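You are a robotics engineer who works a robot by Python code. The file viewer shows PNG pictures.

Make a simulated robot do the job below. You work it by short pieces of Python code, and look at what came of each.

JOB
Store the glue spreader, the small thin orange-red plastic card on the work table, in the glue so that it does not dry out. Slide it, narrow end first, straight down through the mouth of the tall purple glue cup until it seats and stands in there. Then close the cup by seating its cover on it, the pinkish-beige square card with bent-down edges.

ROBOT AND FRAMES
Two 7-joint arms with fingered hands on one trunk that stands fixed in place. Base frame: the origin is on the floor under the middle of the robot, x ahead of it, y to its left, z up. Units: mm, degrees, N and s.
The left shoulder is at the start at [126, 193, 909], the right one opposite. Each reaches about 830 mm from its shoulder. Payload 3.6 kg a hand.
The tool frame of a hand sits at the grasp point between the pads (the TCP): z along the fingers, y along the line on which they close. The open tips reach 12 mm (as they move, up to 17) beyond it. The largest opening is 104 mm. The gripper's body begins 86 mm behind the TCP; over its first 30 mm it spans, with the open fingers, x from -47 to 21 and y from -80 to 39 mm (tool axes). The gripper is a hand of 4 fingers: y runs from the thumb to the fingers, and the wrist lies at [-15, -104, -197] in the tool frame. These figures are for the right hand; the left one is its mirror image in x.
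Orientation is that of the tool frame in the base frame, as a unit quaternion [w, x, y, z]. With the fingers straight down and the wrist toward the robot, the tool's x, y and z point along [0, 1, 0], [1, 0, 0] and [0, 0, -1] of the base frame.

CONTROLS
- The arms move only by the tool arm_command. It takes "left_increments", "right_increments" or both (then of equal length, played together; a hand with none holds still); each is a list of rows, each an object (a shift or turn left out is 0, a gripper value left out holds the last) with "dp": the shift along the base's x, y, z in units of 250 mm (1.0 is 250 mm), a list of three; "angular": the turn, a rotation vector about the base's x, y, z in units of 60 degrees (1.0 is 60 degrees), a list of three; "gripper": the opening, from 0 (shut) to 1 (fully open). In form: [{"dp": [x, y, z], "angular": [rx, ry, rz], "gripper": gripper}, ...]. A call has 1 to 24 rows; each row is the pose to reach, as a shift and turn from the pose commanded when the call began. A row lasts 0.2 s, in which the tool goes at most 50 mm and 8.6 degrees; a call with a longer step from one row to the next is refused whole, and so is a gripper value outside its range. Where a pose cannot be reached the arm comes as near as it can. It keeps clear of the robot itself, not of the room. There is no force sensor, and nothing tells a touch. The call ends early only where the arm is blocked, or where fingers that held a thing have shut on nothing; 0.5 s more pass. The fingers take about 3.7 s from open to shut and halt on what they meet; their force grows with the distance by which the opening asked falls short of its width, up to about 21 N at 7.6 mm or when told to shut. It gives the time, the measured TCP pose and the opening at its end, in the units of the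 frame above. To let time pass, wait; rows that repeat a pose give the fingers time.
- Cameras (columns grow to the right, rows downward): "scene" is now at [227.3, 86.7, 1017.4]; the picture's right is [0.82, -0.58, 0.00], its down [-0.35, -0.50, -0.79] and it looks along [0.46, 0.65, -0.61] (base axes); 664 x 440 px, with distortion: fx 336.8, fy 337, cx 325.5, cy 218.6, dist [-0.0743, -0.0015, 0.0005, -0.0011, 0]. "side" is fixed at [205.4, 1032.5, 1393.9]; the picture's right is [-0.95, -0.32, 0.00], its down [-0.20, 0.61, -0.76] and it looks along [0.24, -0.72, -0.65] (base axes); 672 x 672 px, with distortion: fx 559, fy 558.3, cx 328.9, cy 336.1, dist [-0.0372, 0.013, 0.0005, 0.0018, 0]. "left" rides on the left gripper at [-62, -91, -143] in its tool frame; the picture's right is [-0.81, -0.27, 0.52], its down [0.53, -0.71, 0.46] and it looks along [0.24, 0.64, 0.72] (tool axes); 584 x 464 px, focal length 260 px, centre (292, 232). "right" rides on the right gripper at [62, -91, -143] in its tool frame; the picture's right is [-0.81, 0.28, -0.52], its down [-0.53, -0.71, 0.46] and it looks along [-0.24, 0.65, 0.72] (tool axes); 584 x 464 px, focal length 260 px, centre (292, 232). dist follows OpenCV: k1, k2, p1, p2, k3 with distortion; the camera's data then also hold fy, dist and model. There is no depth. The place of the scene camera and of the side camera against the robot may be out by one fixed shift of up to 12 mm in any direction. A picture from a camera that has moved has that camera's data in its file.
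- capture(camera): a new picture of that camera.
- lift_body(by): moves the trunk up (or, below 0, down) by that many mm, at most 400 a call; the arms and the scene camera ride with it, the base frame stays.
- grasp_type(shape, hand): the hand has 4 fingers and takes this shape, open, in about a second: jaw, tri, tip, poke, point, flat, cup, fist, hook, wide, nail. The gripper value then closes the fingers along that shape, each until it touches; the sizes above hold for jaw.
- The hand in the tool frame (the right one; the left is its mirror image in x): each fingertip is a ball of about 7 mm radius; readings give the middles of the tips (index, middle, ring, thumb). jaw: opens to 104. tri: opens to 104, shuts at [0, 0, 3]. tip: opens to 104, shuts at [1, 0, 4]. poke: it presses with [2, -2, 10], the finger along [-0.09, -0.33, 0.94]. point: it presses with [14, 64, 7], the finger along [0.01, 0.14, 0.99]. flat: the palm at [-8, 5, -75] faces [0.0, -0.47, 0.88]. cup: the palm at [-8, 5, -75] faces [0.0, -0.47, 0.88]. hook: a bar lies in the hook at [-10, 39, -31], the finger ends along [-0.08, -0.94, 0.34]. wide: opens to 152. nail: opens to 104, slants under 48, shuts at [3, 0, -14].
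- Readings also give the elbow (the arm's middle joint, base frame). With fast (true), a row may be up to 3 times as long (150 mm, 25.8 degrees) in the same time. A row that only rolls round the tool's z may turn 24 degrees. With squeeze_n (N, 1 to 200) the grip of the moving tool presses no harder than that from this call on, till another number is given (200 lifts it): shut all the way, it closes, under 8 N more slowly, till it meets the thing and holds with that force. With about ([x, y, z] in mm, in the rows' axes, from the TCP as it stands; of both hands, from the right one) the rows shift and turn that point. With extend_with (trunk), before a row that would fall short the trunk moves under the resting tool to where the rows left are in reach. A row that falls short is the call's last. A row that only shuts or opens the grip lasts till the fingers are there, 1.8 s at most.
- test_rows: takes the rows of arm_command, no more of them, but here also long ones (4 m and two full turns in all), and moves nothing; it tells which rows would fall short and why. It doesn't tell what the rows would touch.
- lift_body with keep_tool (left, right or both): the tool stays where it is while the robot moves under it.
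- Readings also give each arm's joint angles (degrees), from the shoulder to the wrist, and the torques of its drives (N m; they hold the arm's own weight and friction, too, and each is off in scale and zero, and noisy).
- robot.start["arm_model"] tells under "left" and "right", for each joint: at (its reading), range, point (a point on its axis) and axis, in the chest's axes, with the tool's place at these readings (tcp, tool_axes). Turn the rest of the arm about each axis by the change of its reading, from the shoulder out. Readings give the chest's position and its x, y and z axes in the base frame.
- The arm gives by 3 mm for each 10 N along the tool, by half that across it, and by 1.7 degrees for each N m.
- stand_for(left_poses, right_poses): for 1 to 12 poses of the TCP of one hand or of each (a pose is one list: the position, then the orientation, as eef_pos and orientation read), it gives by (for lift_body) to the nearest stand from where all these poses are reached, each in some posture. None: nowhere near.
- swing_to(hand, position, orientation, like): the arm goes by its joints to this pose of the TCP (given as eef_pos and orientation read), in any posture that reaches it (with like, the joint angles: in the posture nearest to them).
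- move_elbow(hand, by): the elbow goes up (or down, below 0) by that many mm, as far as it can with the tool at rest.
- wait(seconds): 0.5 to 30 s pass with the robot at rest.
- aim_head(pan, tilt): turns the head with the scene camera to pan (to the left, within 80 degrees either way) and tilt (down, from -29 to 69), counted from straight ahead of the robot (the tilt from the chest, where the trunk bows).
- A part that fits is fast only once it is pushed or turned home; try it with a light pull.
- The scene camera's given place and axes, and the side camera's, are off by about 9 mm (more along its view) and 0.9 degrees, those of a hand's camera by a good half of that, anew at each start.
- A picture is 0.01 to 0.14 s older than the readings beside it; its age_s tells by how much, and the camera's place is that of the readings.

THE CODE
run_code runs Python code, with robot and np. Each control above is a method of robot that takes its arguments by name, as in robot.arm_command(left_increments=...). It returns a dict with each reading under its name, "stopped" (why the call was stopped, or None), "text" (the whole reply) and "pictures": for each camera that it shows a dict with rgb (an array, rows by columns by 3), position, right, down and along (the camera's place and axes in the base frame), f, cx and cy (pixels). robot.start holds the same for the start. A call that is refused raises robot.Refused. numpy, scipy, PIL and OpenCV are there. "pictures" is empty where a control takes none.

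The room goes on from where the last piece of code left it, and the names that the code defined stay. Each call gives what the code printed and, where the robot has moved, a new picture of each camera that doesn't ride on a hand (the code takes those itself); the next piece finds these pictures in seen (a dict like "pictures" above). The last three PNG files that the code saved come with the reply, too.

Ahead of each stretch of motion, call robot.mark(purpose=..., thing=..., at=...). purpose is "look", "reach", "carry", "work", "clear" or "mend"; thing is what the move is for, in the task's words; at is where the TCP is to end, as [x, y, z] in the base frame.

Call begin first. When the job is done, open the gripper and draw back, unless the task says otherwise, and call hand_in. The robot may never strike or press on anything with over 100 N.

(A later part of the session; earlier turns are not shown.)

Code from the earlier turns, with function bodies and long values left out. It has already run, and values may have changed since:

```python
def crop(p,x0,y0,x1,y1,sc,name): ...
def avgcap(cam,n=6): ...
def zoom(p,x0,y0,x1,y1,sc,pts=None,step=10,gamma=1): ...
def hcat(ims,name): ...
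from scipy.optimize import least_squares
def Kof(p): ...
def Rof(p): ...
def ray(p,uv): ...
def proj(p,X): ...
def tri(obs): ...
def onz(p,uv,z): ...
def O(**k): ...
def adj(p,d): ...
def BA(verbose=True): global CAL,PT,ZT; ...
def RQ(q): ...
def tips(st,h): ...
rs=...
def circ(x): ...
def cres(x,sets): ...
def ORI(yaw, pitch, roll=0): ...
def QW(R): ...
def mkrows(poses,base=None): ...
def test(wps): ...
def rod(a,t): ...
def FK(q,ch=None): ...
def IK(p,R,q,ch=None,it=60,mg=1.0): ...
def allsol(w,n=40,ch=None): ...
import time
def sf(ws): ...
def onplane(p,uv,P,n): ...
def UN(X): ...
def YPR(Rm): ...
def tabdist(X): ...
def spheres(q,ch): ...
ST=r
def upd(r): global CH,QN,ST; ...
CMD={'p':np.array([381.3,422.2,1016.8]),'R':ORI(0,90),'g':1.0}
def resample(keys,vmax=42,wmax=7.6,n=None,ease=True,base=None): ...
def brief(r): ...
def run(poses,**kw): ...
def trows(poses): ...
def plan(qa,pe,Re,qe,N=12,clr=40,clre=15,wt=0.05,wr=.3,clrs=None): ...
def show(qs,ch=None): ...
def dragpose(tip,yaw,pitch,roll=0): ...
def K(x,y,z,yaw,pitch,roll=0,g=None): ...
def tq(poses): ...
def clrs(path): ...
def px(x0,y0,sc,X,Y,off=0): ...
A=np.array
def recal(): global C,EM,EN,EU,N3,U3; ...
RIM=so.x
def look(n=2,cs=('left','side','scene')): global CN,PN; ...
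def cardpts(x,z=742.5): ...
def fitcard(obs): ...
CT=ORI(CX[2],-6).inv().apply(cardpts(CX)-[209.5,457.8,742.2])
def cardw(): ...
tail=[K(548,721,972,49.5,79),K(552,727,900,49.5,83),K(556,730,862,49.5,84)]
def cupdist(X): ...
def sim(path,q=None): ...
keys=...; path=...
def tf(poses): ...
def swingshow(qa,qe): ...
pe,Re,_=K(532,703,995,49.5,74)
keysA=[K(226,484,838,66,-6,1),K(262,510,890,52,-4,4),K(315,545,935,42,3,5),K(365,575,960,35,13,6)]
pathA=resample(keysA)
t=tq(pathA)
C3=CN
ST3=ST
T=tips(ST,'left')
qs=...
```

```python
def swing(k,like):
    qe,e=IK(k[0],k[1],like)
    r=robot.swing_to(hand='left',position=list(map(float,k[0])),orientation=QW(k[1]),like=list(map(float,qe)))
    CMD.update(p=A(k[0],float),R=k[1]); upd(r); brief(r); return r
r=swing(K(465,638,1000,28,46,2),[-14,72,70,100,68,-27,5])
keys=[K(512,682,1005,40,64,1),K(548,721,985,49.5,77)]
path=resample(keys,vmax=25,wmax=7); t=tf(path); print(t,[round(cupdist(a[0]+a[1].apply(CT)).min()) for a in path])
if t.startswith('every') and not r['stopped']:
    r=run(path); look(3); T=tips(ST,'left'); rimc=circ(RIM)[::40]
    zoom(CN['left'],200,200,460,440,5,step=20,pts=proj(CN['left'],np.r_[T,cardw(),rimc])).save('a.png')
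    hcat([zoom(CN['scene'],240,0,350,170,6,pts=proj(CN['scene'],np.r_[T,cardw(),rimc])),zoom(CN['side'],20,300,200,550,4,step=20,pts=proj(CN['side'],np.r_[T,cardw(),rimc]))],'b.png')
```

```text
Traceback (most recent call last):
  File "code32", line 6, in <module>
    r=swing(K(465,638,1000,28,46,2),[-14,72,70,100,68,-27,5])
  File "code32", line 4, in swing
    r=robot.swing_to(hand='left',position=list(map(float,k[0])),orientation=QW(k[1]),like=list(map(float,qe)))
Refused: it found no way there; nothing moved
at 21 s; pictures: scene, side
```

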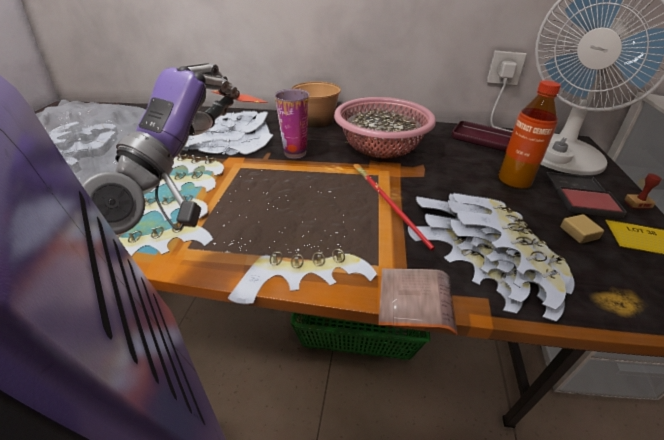

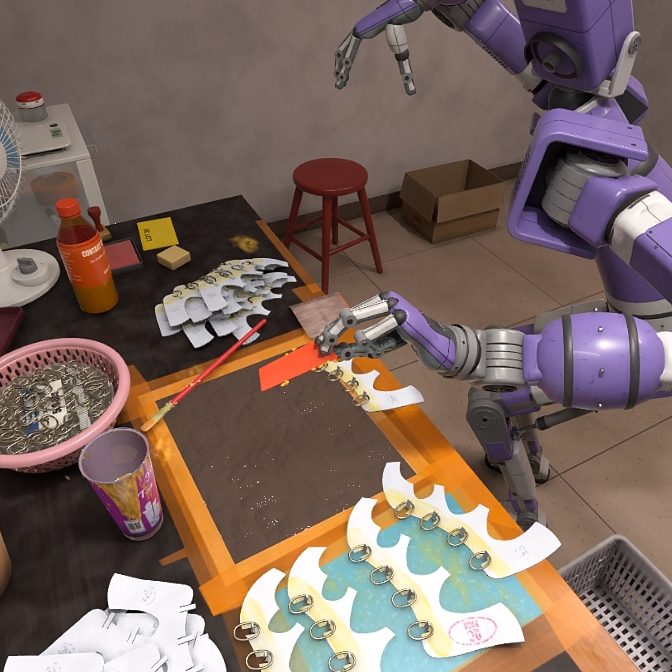

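```python
fin=[K(512,682,1005,40,64,1),K(548,721,985,49.5,77)]
res=[];t0=time.time();rng=np.random.default_rng(2);nt=0;msgs={}
while time.time()-t0<45:
    U=rng.uniform
    keys=[K(U(410,490),U(500,610),U(970,1060),U(5,35),U(-5,25),U(-15,30)),
          K(U(460,520),U(560,650),U(990,1060),U(15,40),U(25,48),U(-10,20))]+fin[1:]
    path=resample(keys)
    if min(cupdist(a[0]+a[1].apply(CT[:2])).min() for a in path)<15: continue
    nt+=1; t=tq(path)
    if t.startswith('every'):
        L=sum(np.linalg.norm(b[0]-a[0]) for a,b in zip(path,path[1:])); res.append((len(path),L,keys))
    else: k_=t.split(': ')[2][:25] if t.count(': ')>1 else t; msgs[k_]=msgs.get(k_,0)+1
print(nt,len(res),msgs)
res.sort(key=lambda x:x[0]*40+x[1])
for x in res[:12]: print(x[0],round(x[1]),[(k[0].round().tolist(),YPR(k[1].as_matrix()).round().tolist()) for k in x[2][:2]])
```

```text
280 94 {'joint 1, 5 at its end (1 ': 181, 'joint 5 at its end (1 is ': 1, 'joint 1 at its end (1 is ': 4}
17 276 [([417.0, 580.0, 980.0], [31.0, 7.0, 20.0]), ([463.0, 609.0, 1037.0], [18.0, 39.0, -6.0])]
18 244 [([418.0, 587.0, 987.0], [24.0, 4.0, 15.0]), ([484.0, 634.0, 1007.0], [16.0, 33.0, -9.0])]
17 285 [([411.0, 600.0, 991.0], [10.0, 12.0, -6.0]), ([493.0, 645.0, 1050.0], [21.0, 46.0, 2.0])]
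17 300 [([428.0, 565.0, 1046.0], [17.0, 17.0, 16.0]), ([470.0, 640.0, 1037.0], [19.0, 45.0, 14.0])]
16 341 [([455.0, 609.0, 996.0], [11.0, 13.0, -2.0]), ([461.0, 568.0, 1051.0], [18.0, 40.0, 3.0])]
17 321 [([474.0, 562.0, 978.0], [16.0, 23.0, 14.0]), ([482.0, 624.0, 1038.0], [19.0, 36.0, 14.0])]
19 273 [([455.0, 596.0, 992.0], [32.0, 5.0, 26.0]), ([504.0, 625.0, 1033.0], [34.0, 32.0, 12.0])]
18 321 [([456.0, 547.0, 1008.0], [9.0, 20.0, 7.0]), ([512.0, 563.0, 1022.0], [24.0, 44.0, 11.0])]
19 298 [([439.0, 593.0, 1052.0], [6.0, 16.0, -2.0]), ([515.0, 646.0, 1037.0], [23.0, 43.0, 11.0])]
19 305 [([474.0, 576.0, 975.0], [11.0, 18.0, 14.0]), ([511.0, 623.0, 1038.0], [37.0, 46.0, -1.0])]
18 346 [([432.0, 525.0, 1009.0], [14.0, 10.0, 8.0]), ([493.0, 633.0, 1043.0], [18.0, 28.0, 9.0])]
19 310 [([466.0, 576.0, 1036.0], [23.0, -1.0, 16.0]), ([500.0, 575.0, 1004.0], [31.0, 34.0, 14.0])]
at 21 s; pictures: scene, side
```

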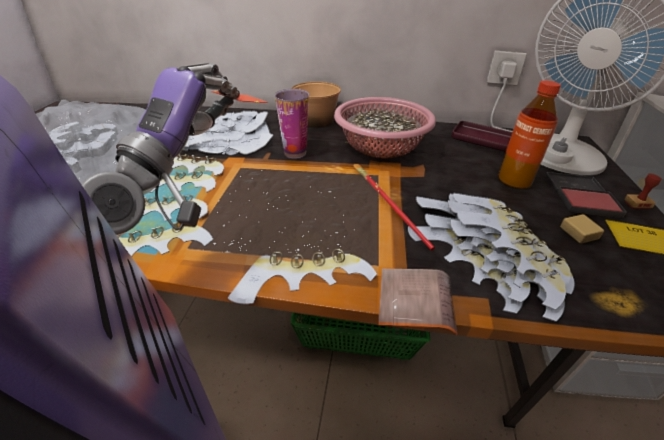

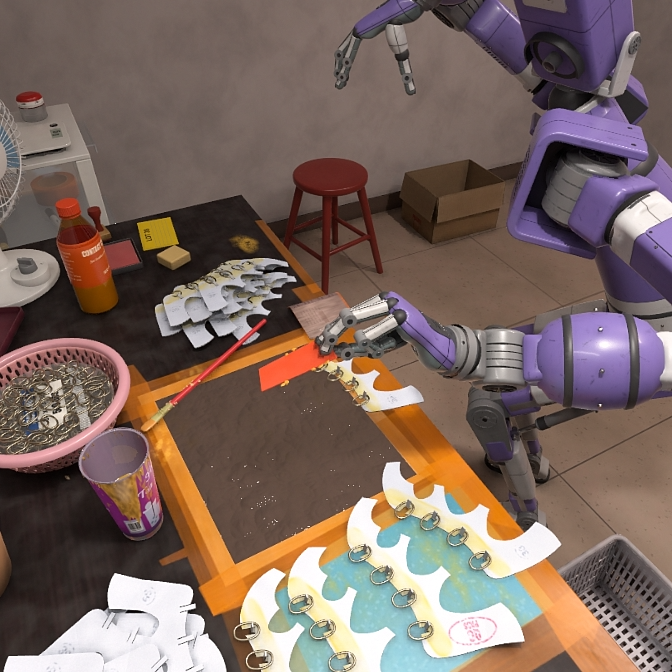

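```python
keys=[K(425,590,998,14,13,5),K(485,640,1032,20,42,4),K(546,719,990,49.5,77)]
ok=[tq(resample([(k[0]+rng.normal(0,4,3),k[1],None) for k in keys[:2]]+keys[2:]))[:5] for _ in range(6)]; print(ok)
path=resample(keys); t=tf(path); print(t,[round(cupdist(a[0]+a[1].apply(CT)).min()) for a in path])
if t.startswith('every') and ok.count('every')>=5:
    r=run(path); look(3); T=tips(ST,'left'); rimc=circ(RIM)[::40]
    zoom(CN['left'],200,200,460,440,5,step=20,pts=proj(CN['left'],np.r_[T,cardw(),rimc])).save('a.png')
    hcat([zoom(CN['scene'],240,0,350,170,6,pts=proj(CN['scene'],np.r_[T,cardw(),rimc])),zoom(CN['side'],20,300,200,550,4,step=20,pts=proj(CN['side'],np.r_[T,cardw(),rimc]))],'b.png')
```

```text
['every', 'every', 'every', 'every', 'every', 'every']
every row is in reach [133, 126, 123, 120, 114, 107, 99, 92, 84, 77, 70, 63, 54, 43, 31, 23]
t 24.7 stopped None pos [545.0, 718.1, 988.9] cmd [546. 719. 990.] ypr [48.4  77.42 -1.23] gap 0.1
 tips [[-9.4, 3.7, 4.2], [9.2, 5.4, 3.1], [24.4, -3.9, -64.9], [0.4, -6.6, 3.5]] 
 q [-41.5, 106.5, 108.0, 52.2, 53.7, -69.0, 24.8] el [209.2, 484.2, 1047.9] tq [11.75, 1.89, 4.83, 1.56, -0.34, 1.09, -0.12] chest [81.6, 1.7, 1027.6]
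at 25 s; pictures: scene, side, a.png, b.png
```

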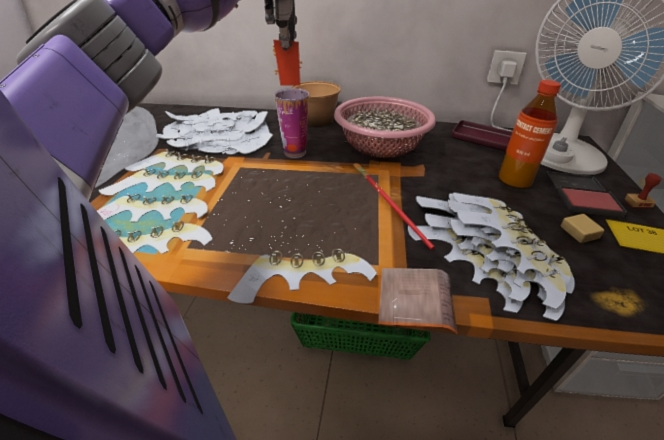

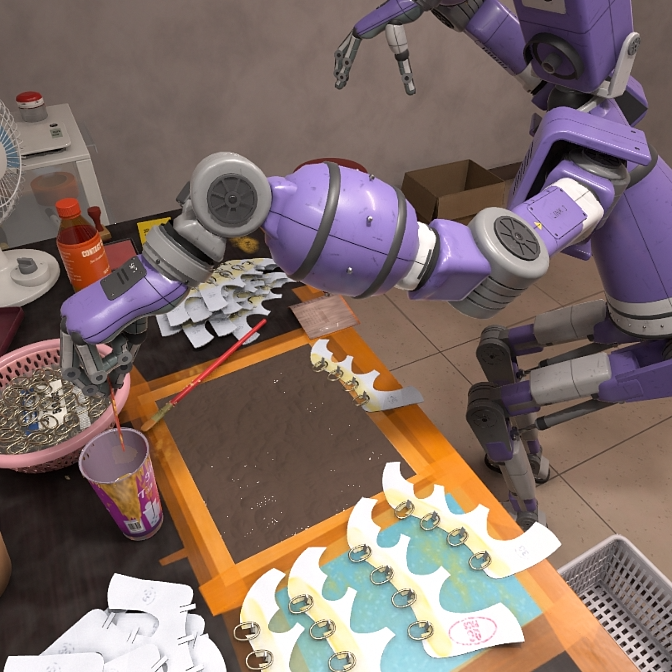

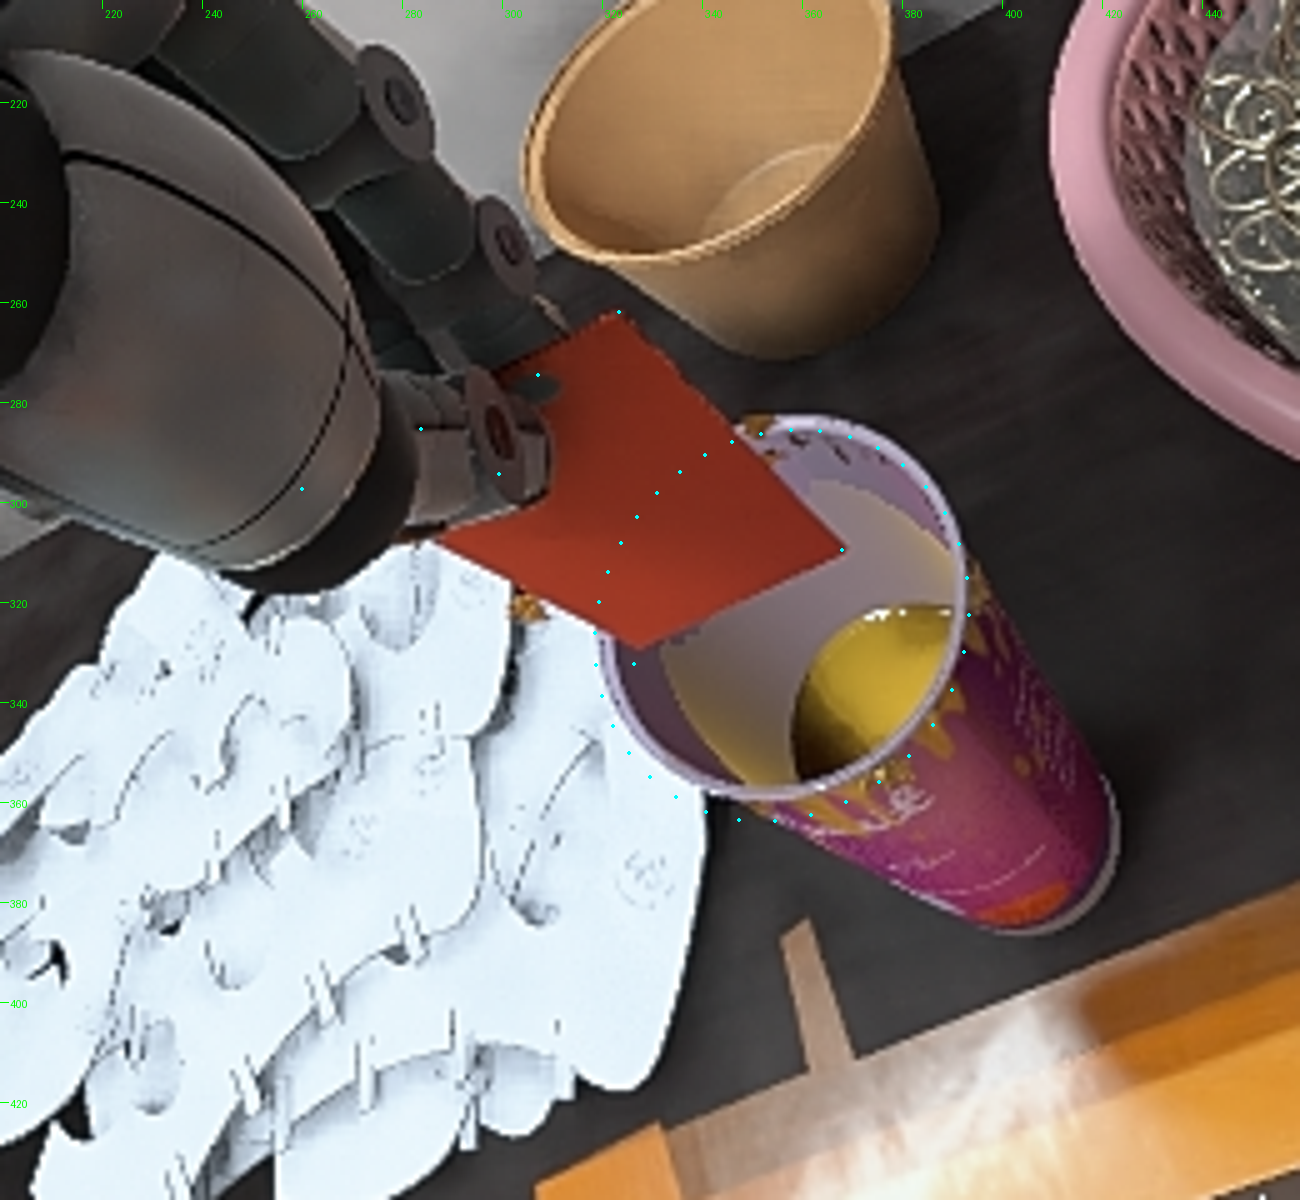

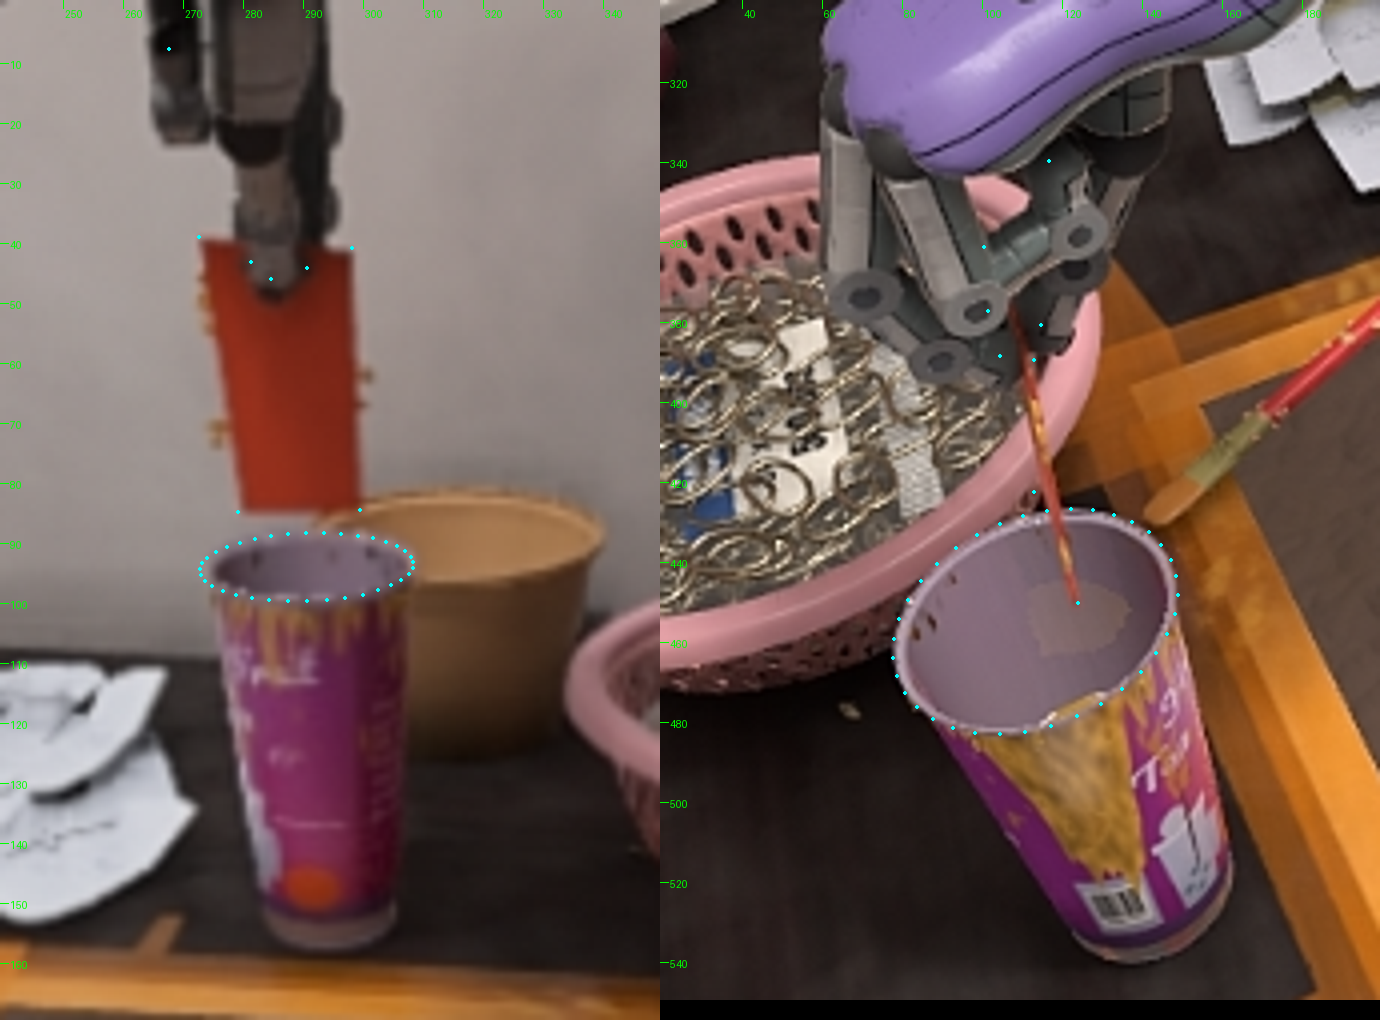

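```python
def totool(p,st):
    R=RQ(st['left_orientation']).inv(); q=dict(p); q['position']=R.apply(p['position']-A(st['left_eef_pos']))
    for k in('right','down','along'): q[k]=R.apply(p[k])
    return q
P4,C4,ST4=PN,CN,ST
a3=totool(C3['side'],ST3);a4=totool(C4['side'],ST4);e3=totool(C3['scene'],ST3);e4=totool(C4['scene'],ST4);l3=totool(C3['left'],ST3)
for n,u3,u4 in [('mPIP',(699,360),(865,297)),('mDIP',(573,491),(941,361)),('rPIP',(802,516),(977,308)),('rDIP',(899,588),(1080,236)),('tIP',(684,591),(1077,270)),('rMCP',(1048,325),(884,152))]:
    print(n,tri([(a3,px(250,270,7,*u3)),(a4,px(20,300,4,*u4,660))]))
X=A([1.,0,0])
print('iPIP',onplane(l3,px(200,200,5,400,98),A([-16.,0,0]),X),'iDIP',onplane(l3,px(200,200,5,511,243),A([-15.,0,0]),X),'tIP',onplane(l3,px(200,200,5,500,433),A([-8.,0,0]),X))
print('thumb ball',onplane(a4,px(20,300,4,1130,145,660),A([0.,0,0]),X),onplane(e3,px(140,50,7,505,440),A([0.,0,0]),X))
cc=[tri([(a3,px(250,270,7,83,853)),(e4,px(240,0,6,241,512)),(l3,px(200,200,5,638,651)),(a4,px(20,300,4,1077,603,660))]),
    tri([(a3,px(250,270,7,60,696)),(e4,px(240,0,6,362,511)),(l3,px(200,200,5,846,550)),(e3,px(140,50,7,897,368))]),
    tri([(e4,px(240,0,6,352,252)),(l3,px(200,200,5,621,311))]),tri([(a3,px(250,270,7,612,615)),(e4,px(240,0,6,202,239)),(e3,px(140,50,7,493,292))])]
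print(cc);print(CT)
rl=[px(200,200,5,*x) for x in [(800,415),(870,428),(930,475),(962,550),(965,620),(940,700),(880,765),(820,792),(750,800),(680,782),(625,730),(600,660)]]
rsc=[px(240,0,6,*x) for x in [(204,568),(414,564),(308,533),(250,540),(370,540)]]
for sets in ([(C4['left'],rl),(C4['side'],rs)],[(C4['scene'],rsc),(C4['side'],rs)],[(C4['left'],rl),(C4['side'],rs),(C4['scene'],rsc)]):
    so=least_squares(lambda x:cres(x,sets),RIM,diff_step=1e-4);print(so.x,abs(so.fun).max())
RIM2=so.x
gl=[px(200,200,5,*x) for x in [(945,606),(900,607),(860,619),(820,650),(795,700),(791,740),(800,775)]]
so=least_squares(lambda x:cres([x[0],x[1],RIM2[2],RIM2[3]],[(C4['left'],rl)]),RIM[:2],diff_step=1e-4);print(so.x,abs(so.fun).max());cl=so.x
so=least_squares(lambda x:cres([cl[0],cl[1],x[0],x[1]],[(C4['left'],gl)]),[780,28],diff_step=1e-4);print('glue',so.x,so.fun)
il=[px(200,200,5,*x) for x in [(810,430),(870,445),(920,487),(949,550),(951,620),(925,697),(870,755),(815,779),(750,785),(690,769),(637,720),(615,660)]]
so=least_squares(lambda x:cres([cl[0],cl[1],RIM2[2],x[0]],[(C4['left'],il)]),[35],diff_step=1e-4);print('inner',so.x)
```

```text
mPIP (array([ 17.26,  36.3 , -30.2 ]), [0.2, 0.2])
mDIP (array([16.53, 20.74, -5.8 ]), [0.2, 0.2])
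rPIP (array([ 35.98,  15.84, -36.26]), [0.1, 0.1])
rDIP (array([ 32.26,  -8.09, -48.5 ]), [0.3, 0.3])
tIP (array([  8.  , -13.45, -18.56]), [0.4, 0.4])
rMCP (array([ 33.06,  31.8 , -80.77]), [0.4, 0.4])
iPIP [-16.    33.13 -22.7 ] iDIP [-15.    21.2    1.59] tIP [ -8.   -10.37  -8.94]
thumb ball [  0.   -29.19 -47.21] [  0.   -19.3  -33.63]
[(array([19.72, -8.29, 85.23]), [0.9, 0.7, 1.3, 0.3]), (array([-23.46, -11.04,  82.41]), [1.1, 0.5, 0.9, 0.6]), (array([-25.96,  -0.59,  -2.66]), [0.5, 0.5]), (array([24.32,  2.19, -5.35]), [0.7, 0.8, 0.5])]
[[ 21.04  -8.56  84.33]
 [-22.17  -8.41  82.93]
 [-25.26   0.68  -3.62]
 [ 24.14   1.    -6.68]]
[560.77 734.35 882.46  37.94] 1.9878918907592074
[559.29 733.6  882.08  38.24] 0.6315511485126379
[560.76 734.35 882.42  37.93] 1.971989083034336
[561.8  734.89] 0.7715666291494885
glue [808.05  28.79] [-0.46  0.26  0.16 -0.12 -0.13 -0.12  0.42]
inner [35.51]
at 25 s; pictures: none, as the robot has not moved
```

```python
CT=A([c[0] for c in cc]); CUP=A([560.2,734.1,882.3]); RIM=np.r_[CUP,38.1]
def seg(a,b,r,n=8): return [np.r_[A(a)*(1-t)+A(b)*t,r] for t in np.linspace(0,1,n)]
def disc(c,r,hw): return [np.r_[c[0]+sx*hw,c[1]+r*np.cos(t),c[2]+r*np.sin(t),0] for sx in(-1,1) for t in np.linspace(0,2*np.pi,12,endpoint=False)]
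def hand(o):
    S=[]
    for tip,dip,pip,mcp in [((9,5.5,3.5),(9,20.7,-5.8),(9.3,36.3,-30.2),(7,35,-76)),((-9,5,4),(-9,20,-4),(-10,31,-27),(-14,35,-73))]:
        tip=A(tip)+[0,o,0];dip=A(dip)+[0,.85*o,0];pip=A(pip)+[0,.55*o,0]
        S+=seg(tip,dip,7)+seg(dip,pip,6.5)+seg(pip,mcp,7)+disc(dip,6.3,7.5)+disc(pip,7,8)
    S+=seg((28.5,15.8,-36.3),(25.5,-8,-48.5),6.3)+seg((28.5,15.8,-36.3),(29,32,-80),6.5)+disc((28.5,15.8,-36.3),6.5,7.5)
    S+=seg((0,-6.6-o,3.5),(0,-13.3-.85*o,-17),7.5)+seg((0,-13.3-.85*o,-17),(0,-27-.55*o,-45),8)+disc((0,-13.3-.85*o,-17),7.5,8)+[A([0,-27-.55*o,-46,13]),A([0,-38,-70,20])]
    return A(S)
def walld(X):
    r=np.hypot(*(X[:,:2]-CUP[:2]).T); dz=X[:,2]-CUP[2]
    return np.where(dz<0,35.5+.09*dz-r,np.hypot(np.maximum(np.maximum(35.5-r,r-38.5),0),dz))
def hclr(p,R,o): H=hand(o); return (walld(p+R.apply(H[:,:3]))-H[:,3]).min()
f_=A([np.cos(np.radians(49.5)),np.sin(np.radians(49.5)),0]); l_=A([-f_[1],f_[0],0])
for pit in (80,83,85):
    for dep in (18,22,25,28):
        b=max((min(hclr(CUP+f_*df+l_*dl-[0,0,dep],ORI(49.5,pit),o) for o in(0,7)),df,dl) for df in range(-10,3) for dl in (-2,0,1)); print(pit,dep,b)
def CK(df,dl,z,pit,g=None): return (CUP*[1,1,0]+f_*df+l_*dl+[0,0,z],ORI(49.5,pit),g)
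keys=[CK(-6,1,972,80.5),CK(-4,1,930,82.5),CK(-3.5,1,888,83)]
path=resample(keys,vmax=14,wmax=3); t=tf(path+[CK(-3.5,0,858,83)]); print(t,[round(walld(a[0]+a[1].apply(CT)).min(),1) for a in path])
if t.startswith('every'):
    robot.mark(purpose='carry',thing='glue spreader',at=[558,731,860])
    r=run(path); look(3); T=tips(ST,'left'); rimc=circ(RIM)[::40]
    zoom(CN['left'],200,200,460,440,5,step=20,pts=proj(CN['left'],np.r_[T,cardw(),rimc])).save('a.png')
    hcat([zoom(CN['scene'],240,30,350,170,7,pts=proj(CN['scene'],np.r_[T,cardw(),rimc])),zoom(CN['side'],50,380,200,550,6,step=20,pts=proj(CN['side'],np.r_[T,cardw(),rimc]))],'b.png')
```

```text
80 18 (np.float64(0.23994937643568903), -1, 0)
80 22 (np.float64(-1.5493864048932409), 0, 0)
80 25 (np.float64(-2.767059857182974), 0, 0)
80 28 (np.float64(-3.8525555615241567), 0, 0)
83 18 (np.float64(0.14357459336902778), -3, 0)
83 22 (np.float64(-1.243700940042122), -2, -2)
83 25 (np.float64(-2.2235088131145098), -2, -2)
83 28 (np.float64(-3.883596121561361), -2, 0)
85 18 (np.float64(0.43852762805383705), -4, 0)
85 22 (np.float64(-1.1961822470780454), -4, 0)
85 25 (np.float64(-2.840515710623243), -4, 0)
85 28 (np.float64(-4.797528009642839), -5, 0)
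every row is in reach [np.float64(21.8), np.float64(14.3), np.float64(12.0), np.float64(10.6), np.float64(9.1), np.float64(7.8), np.float64(6.4), np.float64(5.6)]
t 26.8 stopped None pos [558.3, 731.9, 888.3] cmd [557.2 732.1 888. ] ypr [49.81 82.93  0.38] gap 0.1
 tips [[-9.4, 3.7, 4.2], [9.2, 5.4, 3.1], [24.4, -3.9, -64.9], [0.4, -6.6, 3.5]] 
 q [-51.7, 110.2, 104.3, 40.5, 62.9, -58.9, 22.3] el [230.0, 476.0, 1024.2] tq [12.21, -0.47, 4.56, 0.04, -0.07, 0.99, -0.23] chest [81.6, 1.6, 1027.6]
at 27 s; pictures: scene, side, a.png, b.png
```

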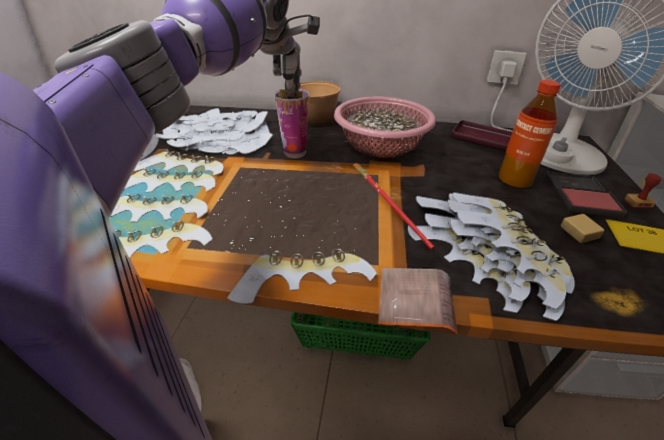

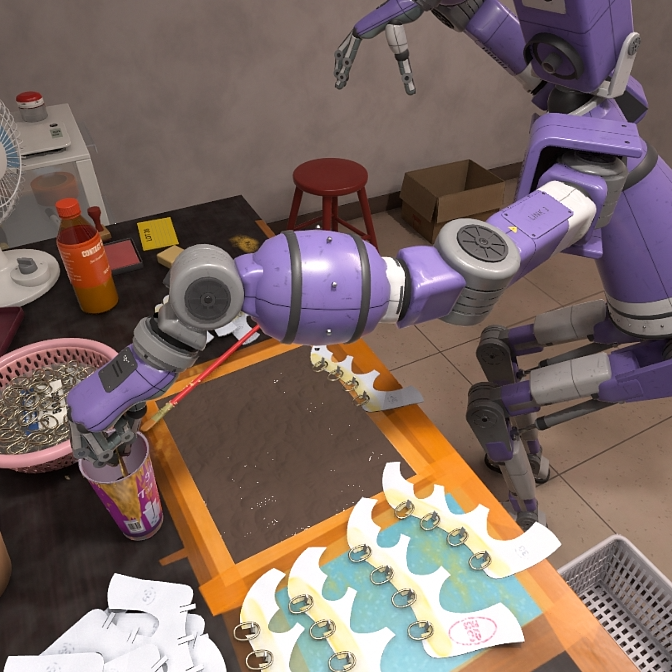

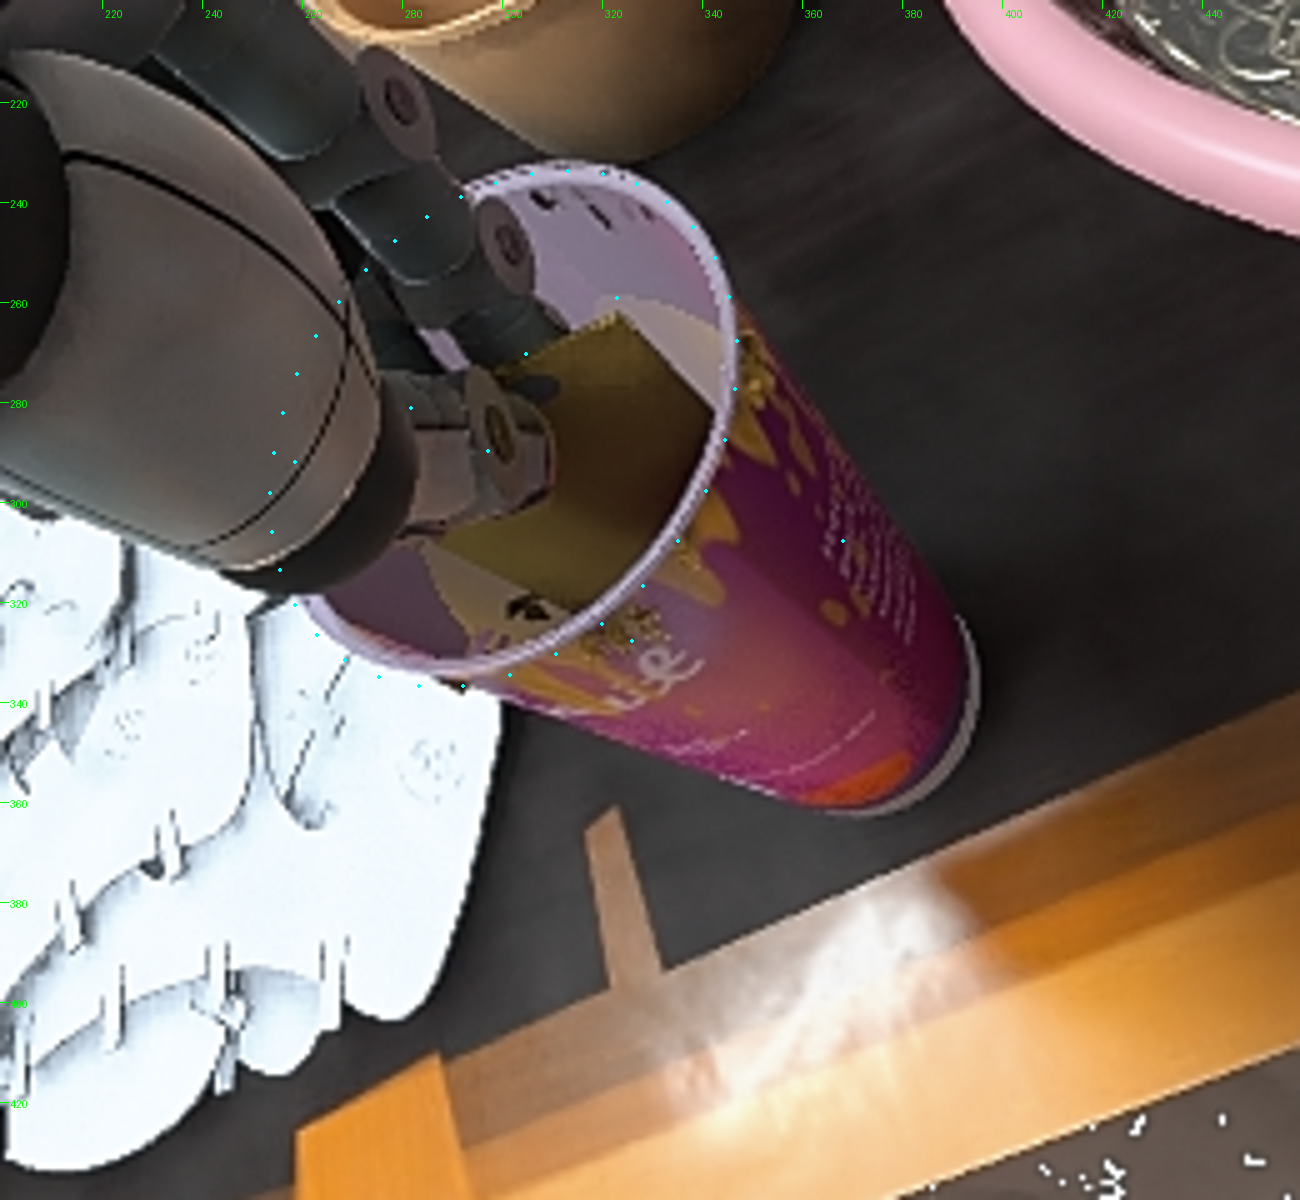

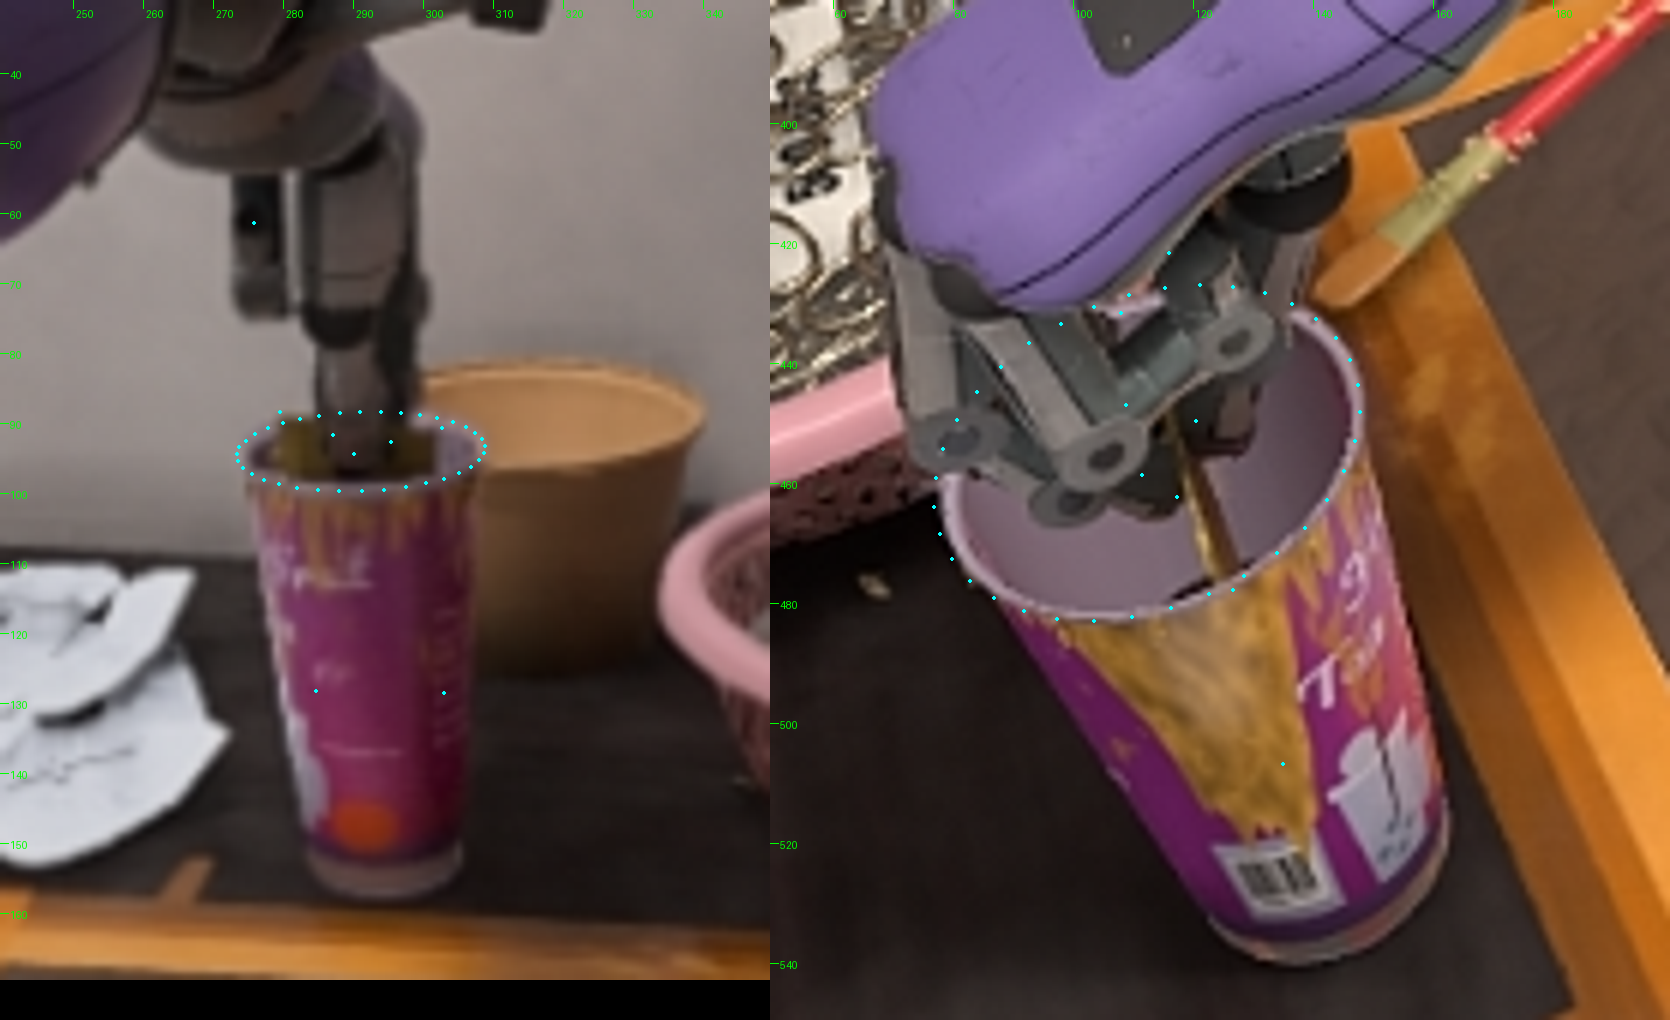

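```python
k=CK(-2.5,0,865,83); print(hclr(k[0],k[1],0),hclr(k[0],k[1],3.7))
r=run(resample([k],vmax=8)+[(k[0],k[1],.05),(k[0],k[1],.05)])
look(3); T=tips(ST,'left')
zoom(CN['left'],200,180,420,380,5,step=20,pts=proj(CN['left'],np.r_[T,rimc])).save('a.png')
hcat([zoom(CN['scene'],240,30,350,170,7,pts=proj(CN['scene'],np.r_[T,rimc])),zoom(CN['side'],50,380,200,550,6,step=20,pts=proj(CN['side'],np.r_[T,rimc]))],'b.png')
```

```text
4.559557755363864 2.414116147907741
t 28.7 stopped None pos [557.9, 732.2, 865.4] cmd [558.6 732.2 865. ] ypr [49.81 82.93  0.38] gap 2.7
 tips [[-9.1, 8.4, 4.7], [8.9, 7.4, 3.7], [24.4, -3.9, -64.9], [0.3, -9.2, 2.8]] 
 q [-50.1, 109.6, 94.3, 40.9, 68.4, -54.3, 24.6] el [227.9, 478.4, 1024.2] tq [12.92, 0.29, 4.72, -0.3, -0.13, 0.98, -0.21] chest [81.5, 1.7, 1027.9]
at 29 s; pictures: scene, side, a.png, b.png
```

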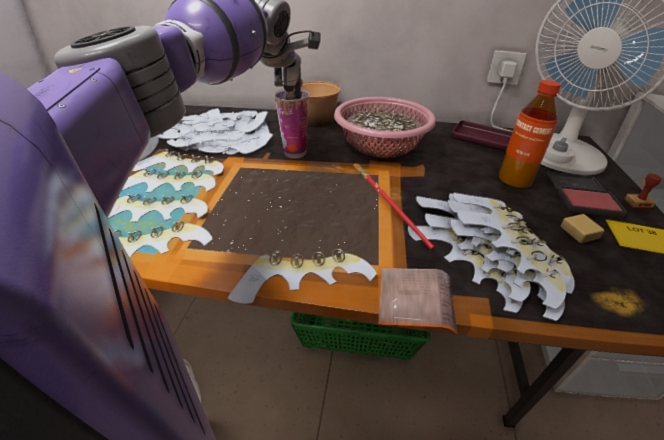

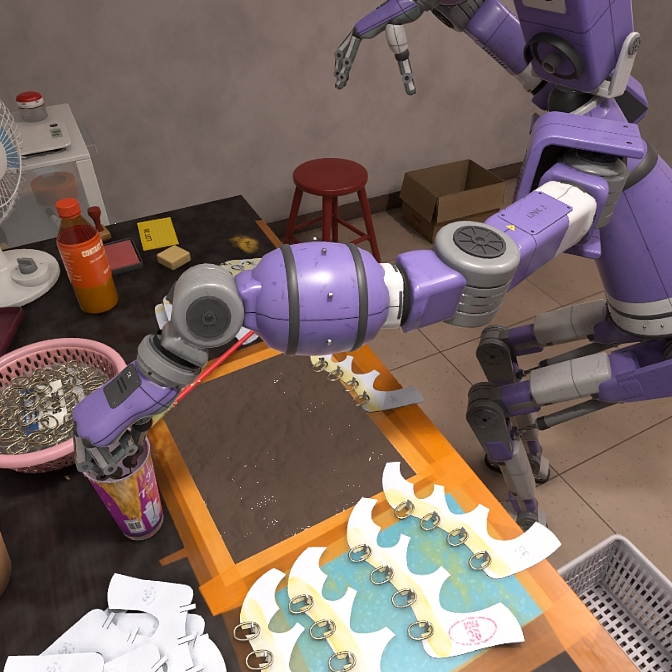

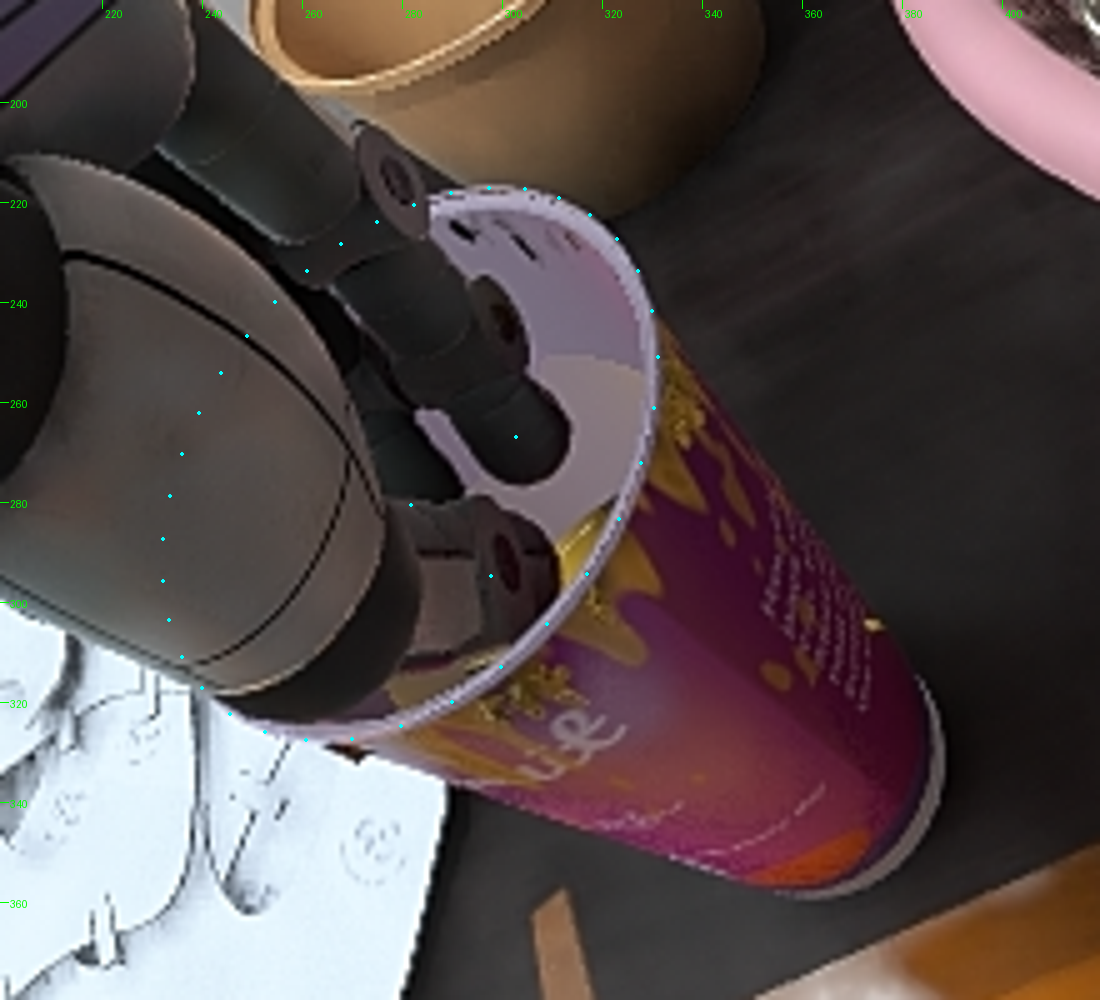

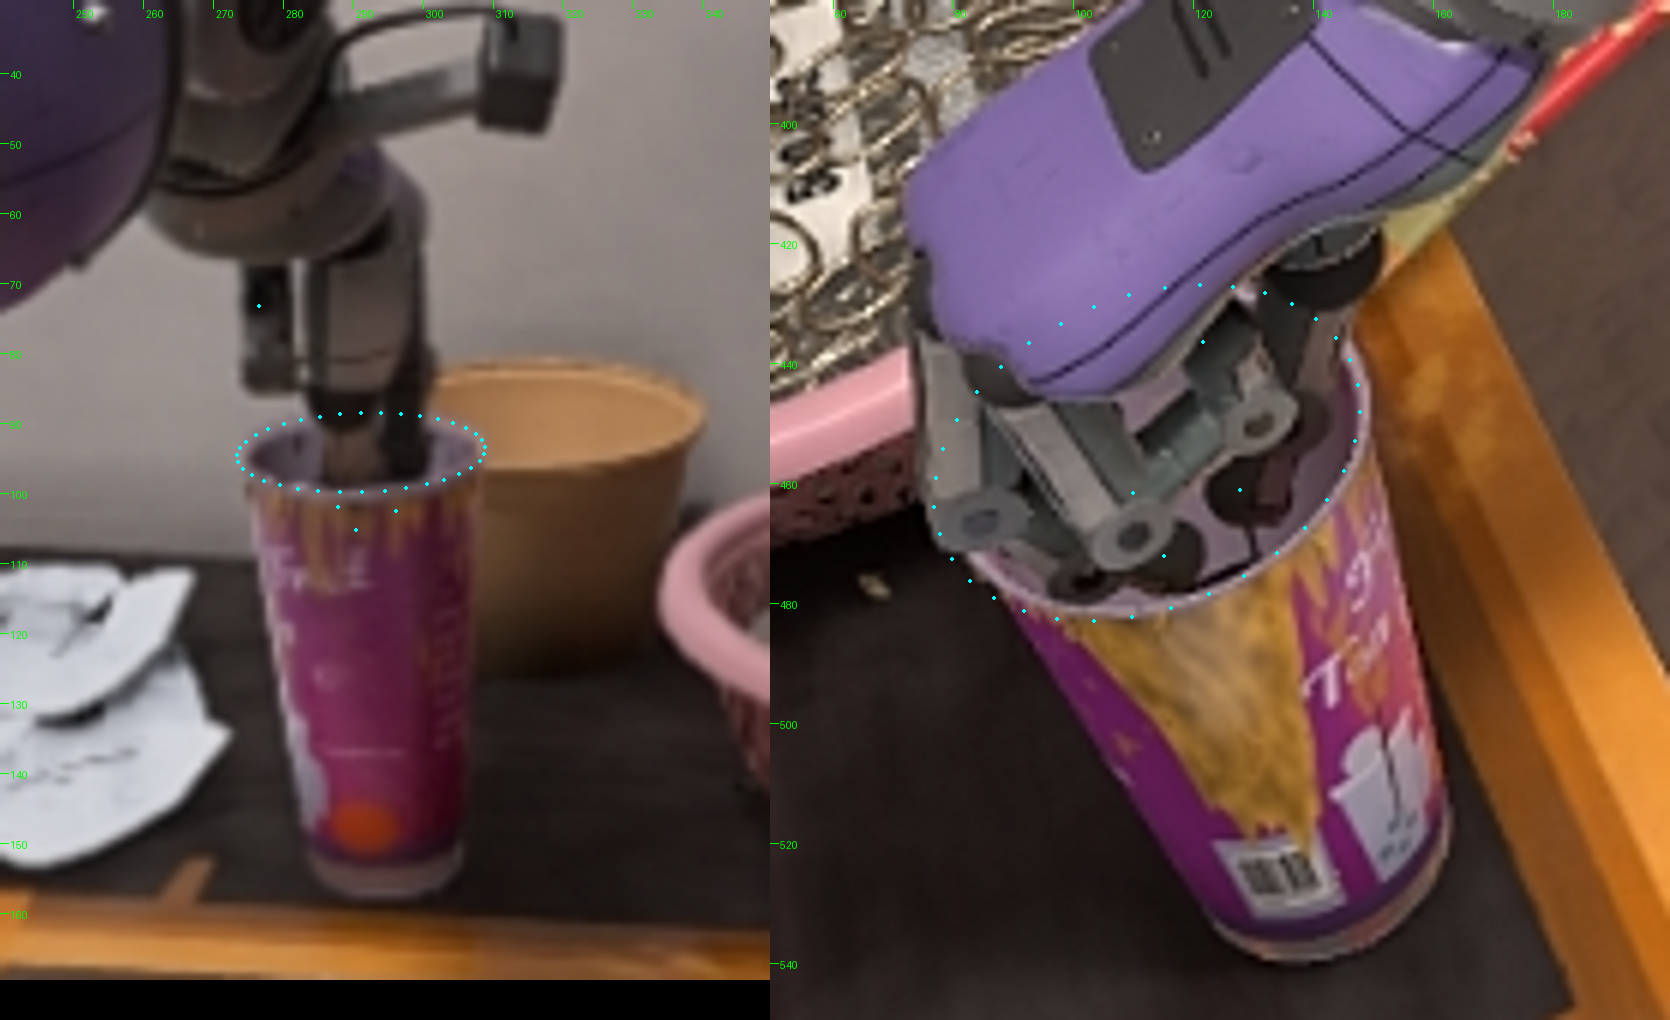

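```python
keys=[CK(-1.5,0,868,83),CK(-1,0,874,83),CK(-1,0,885,83),CK(-1.5,0,902,83,.06),CK(-3,0,927,82.5,.12),CK(-6,0,955,81.5,.18),CK(-10,0,975,80,.24)]
print(tf(keys))
robot.mark(purpose='clear',thing='glue spreader',at=list(map(float,keys[-1][0].round())))
r=run(keys); look(3); P5,C5,ST5=PN,CN,ST
zoom(CN['left'],280,240,440,400,7,step=20,pts=proj(CN['left'],rimc)).save('a.png')
hcat([zoom(CN['scene'],240,30,350,170,7,pts=proj(CN['scene'],rimc)),zoom(CN['side'],50,380,200,550,6,step=20,pts=proj(CN['side'],rimc))],'b.png')
```

```text
every row is in reach
t 30.7 stopped None pos [555.1, 727.5, 977.4] cmd [553.7 726.5 975. ] ypr [49.82 80.24  0.33] gap 25.0
 tips [[-8.1, 18.7, 3.8], [7.8, 20.3, 4.1], [24.8, -6.9, -55.5], [0.2, -20.4, 3.3]] 
 q [-33.4, 111.7, 93.2, 40.1, 62.3, -64.9, 20.3] el [231.4, 472.3, 1064.7] tq [11.72, 5.18, 3.98, -0.02, -0.11, 1.13, -0.26] chest [81.6, 1.7, 1027.9]
at 31 s; pictures: scene, side, a.png, b.png
```

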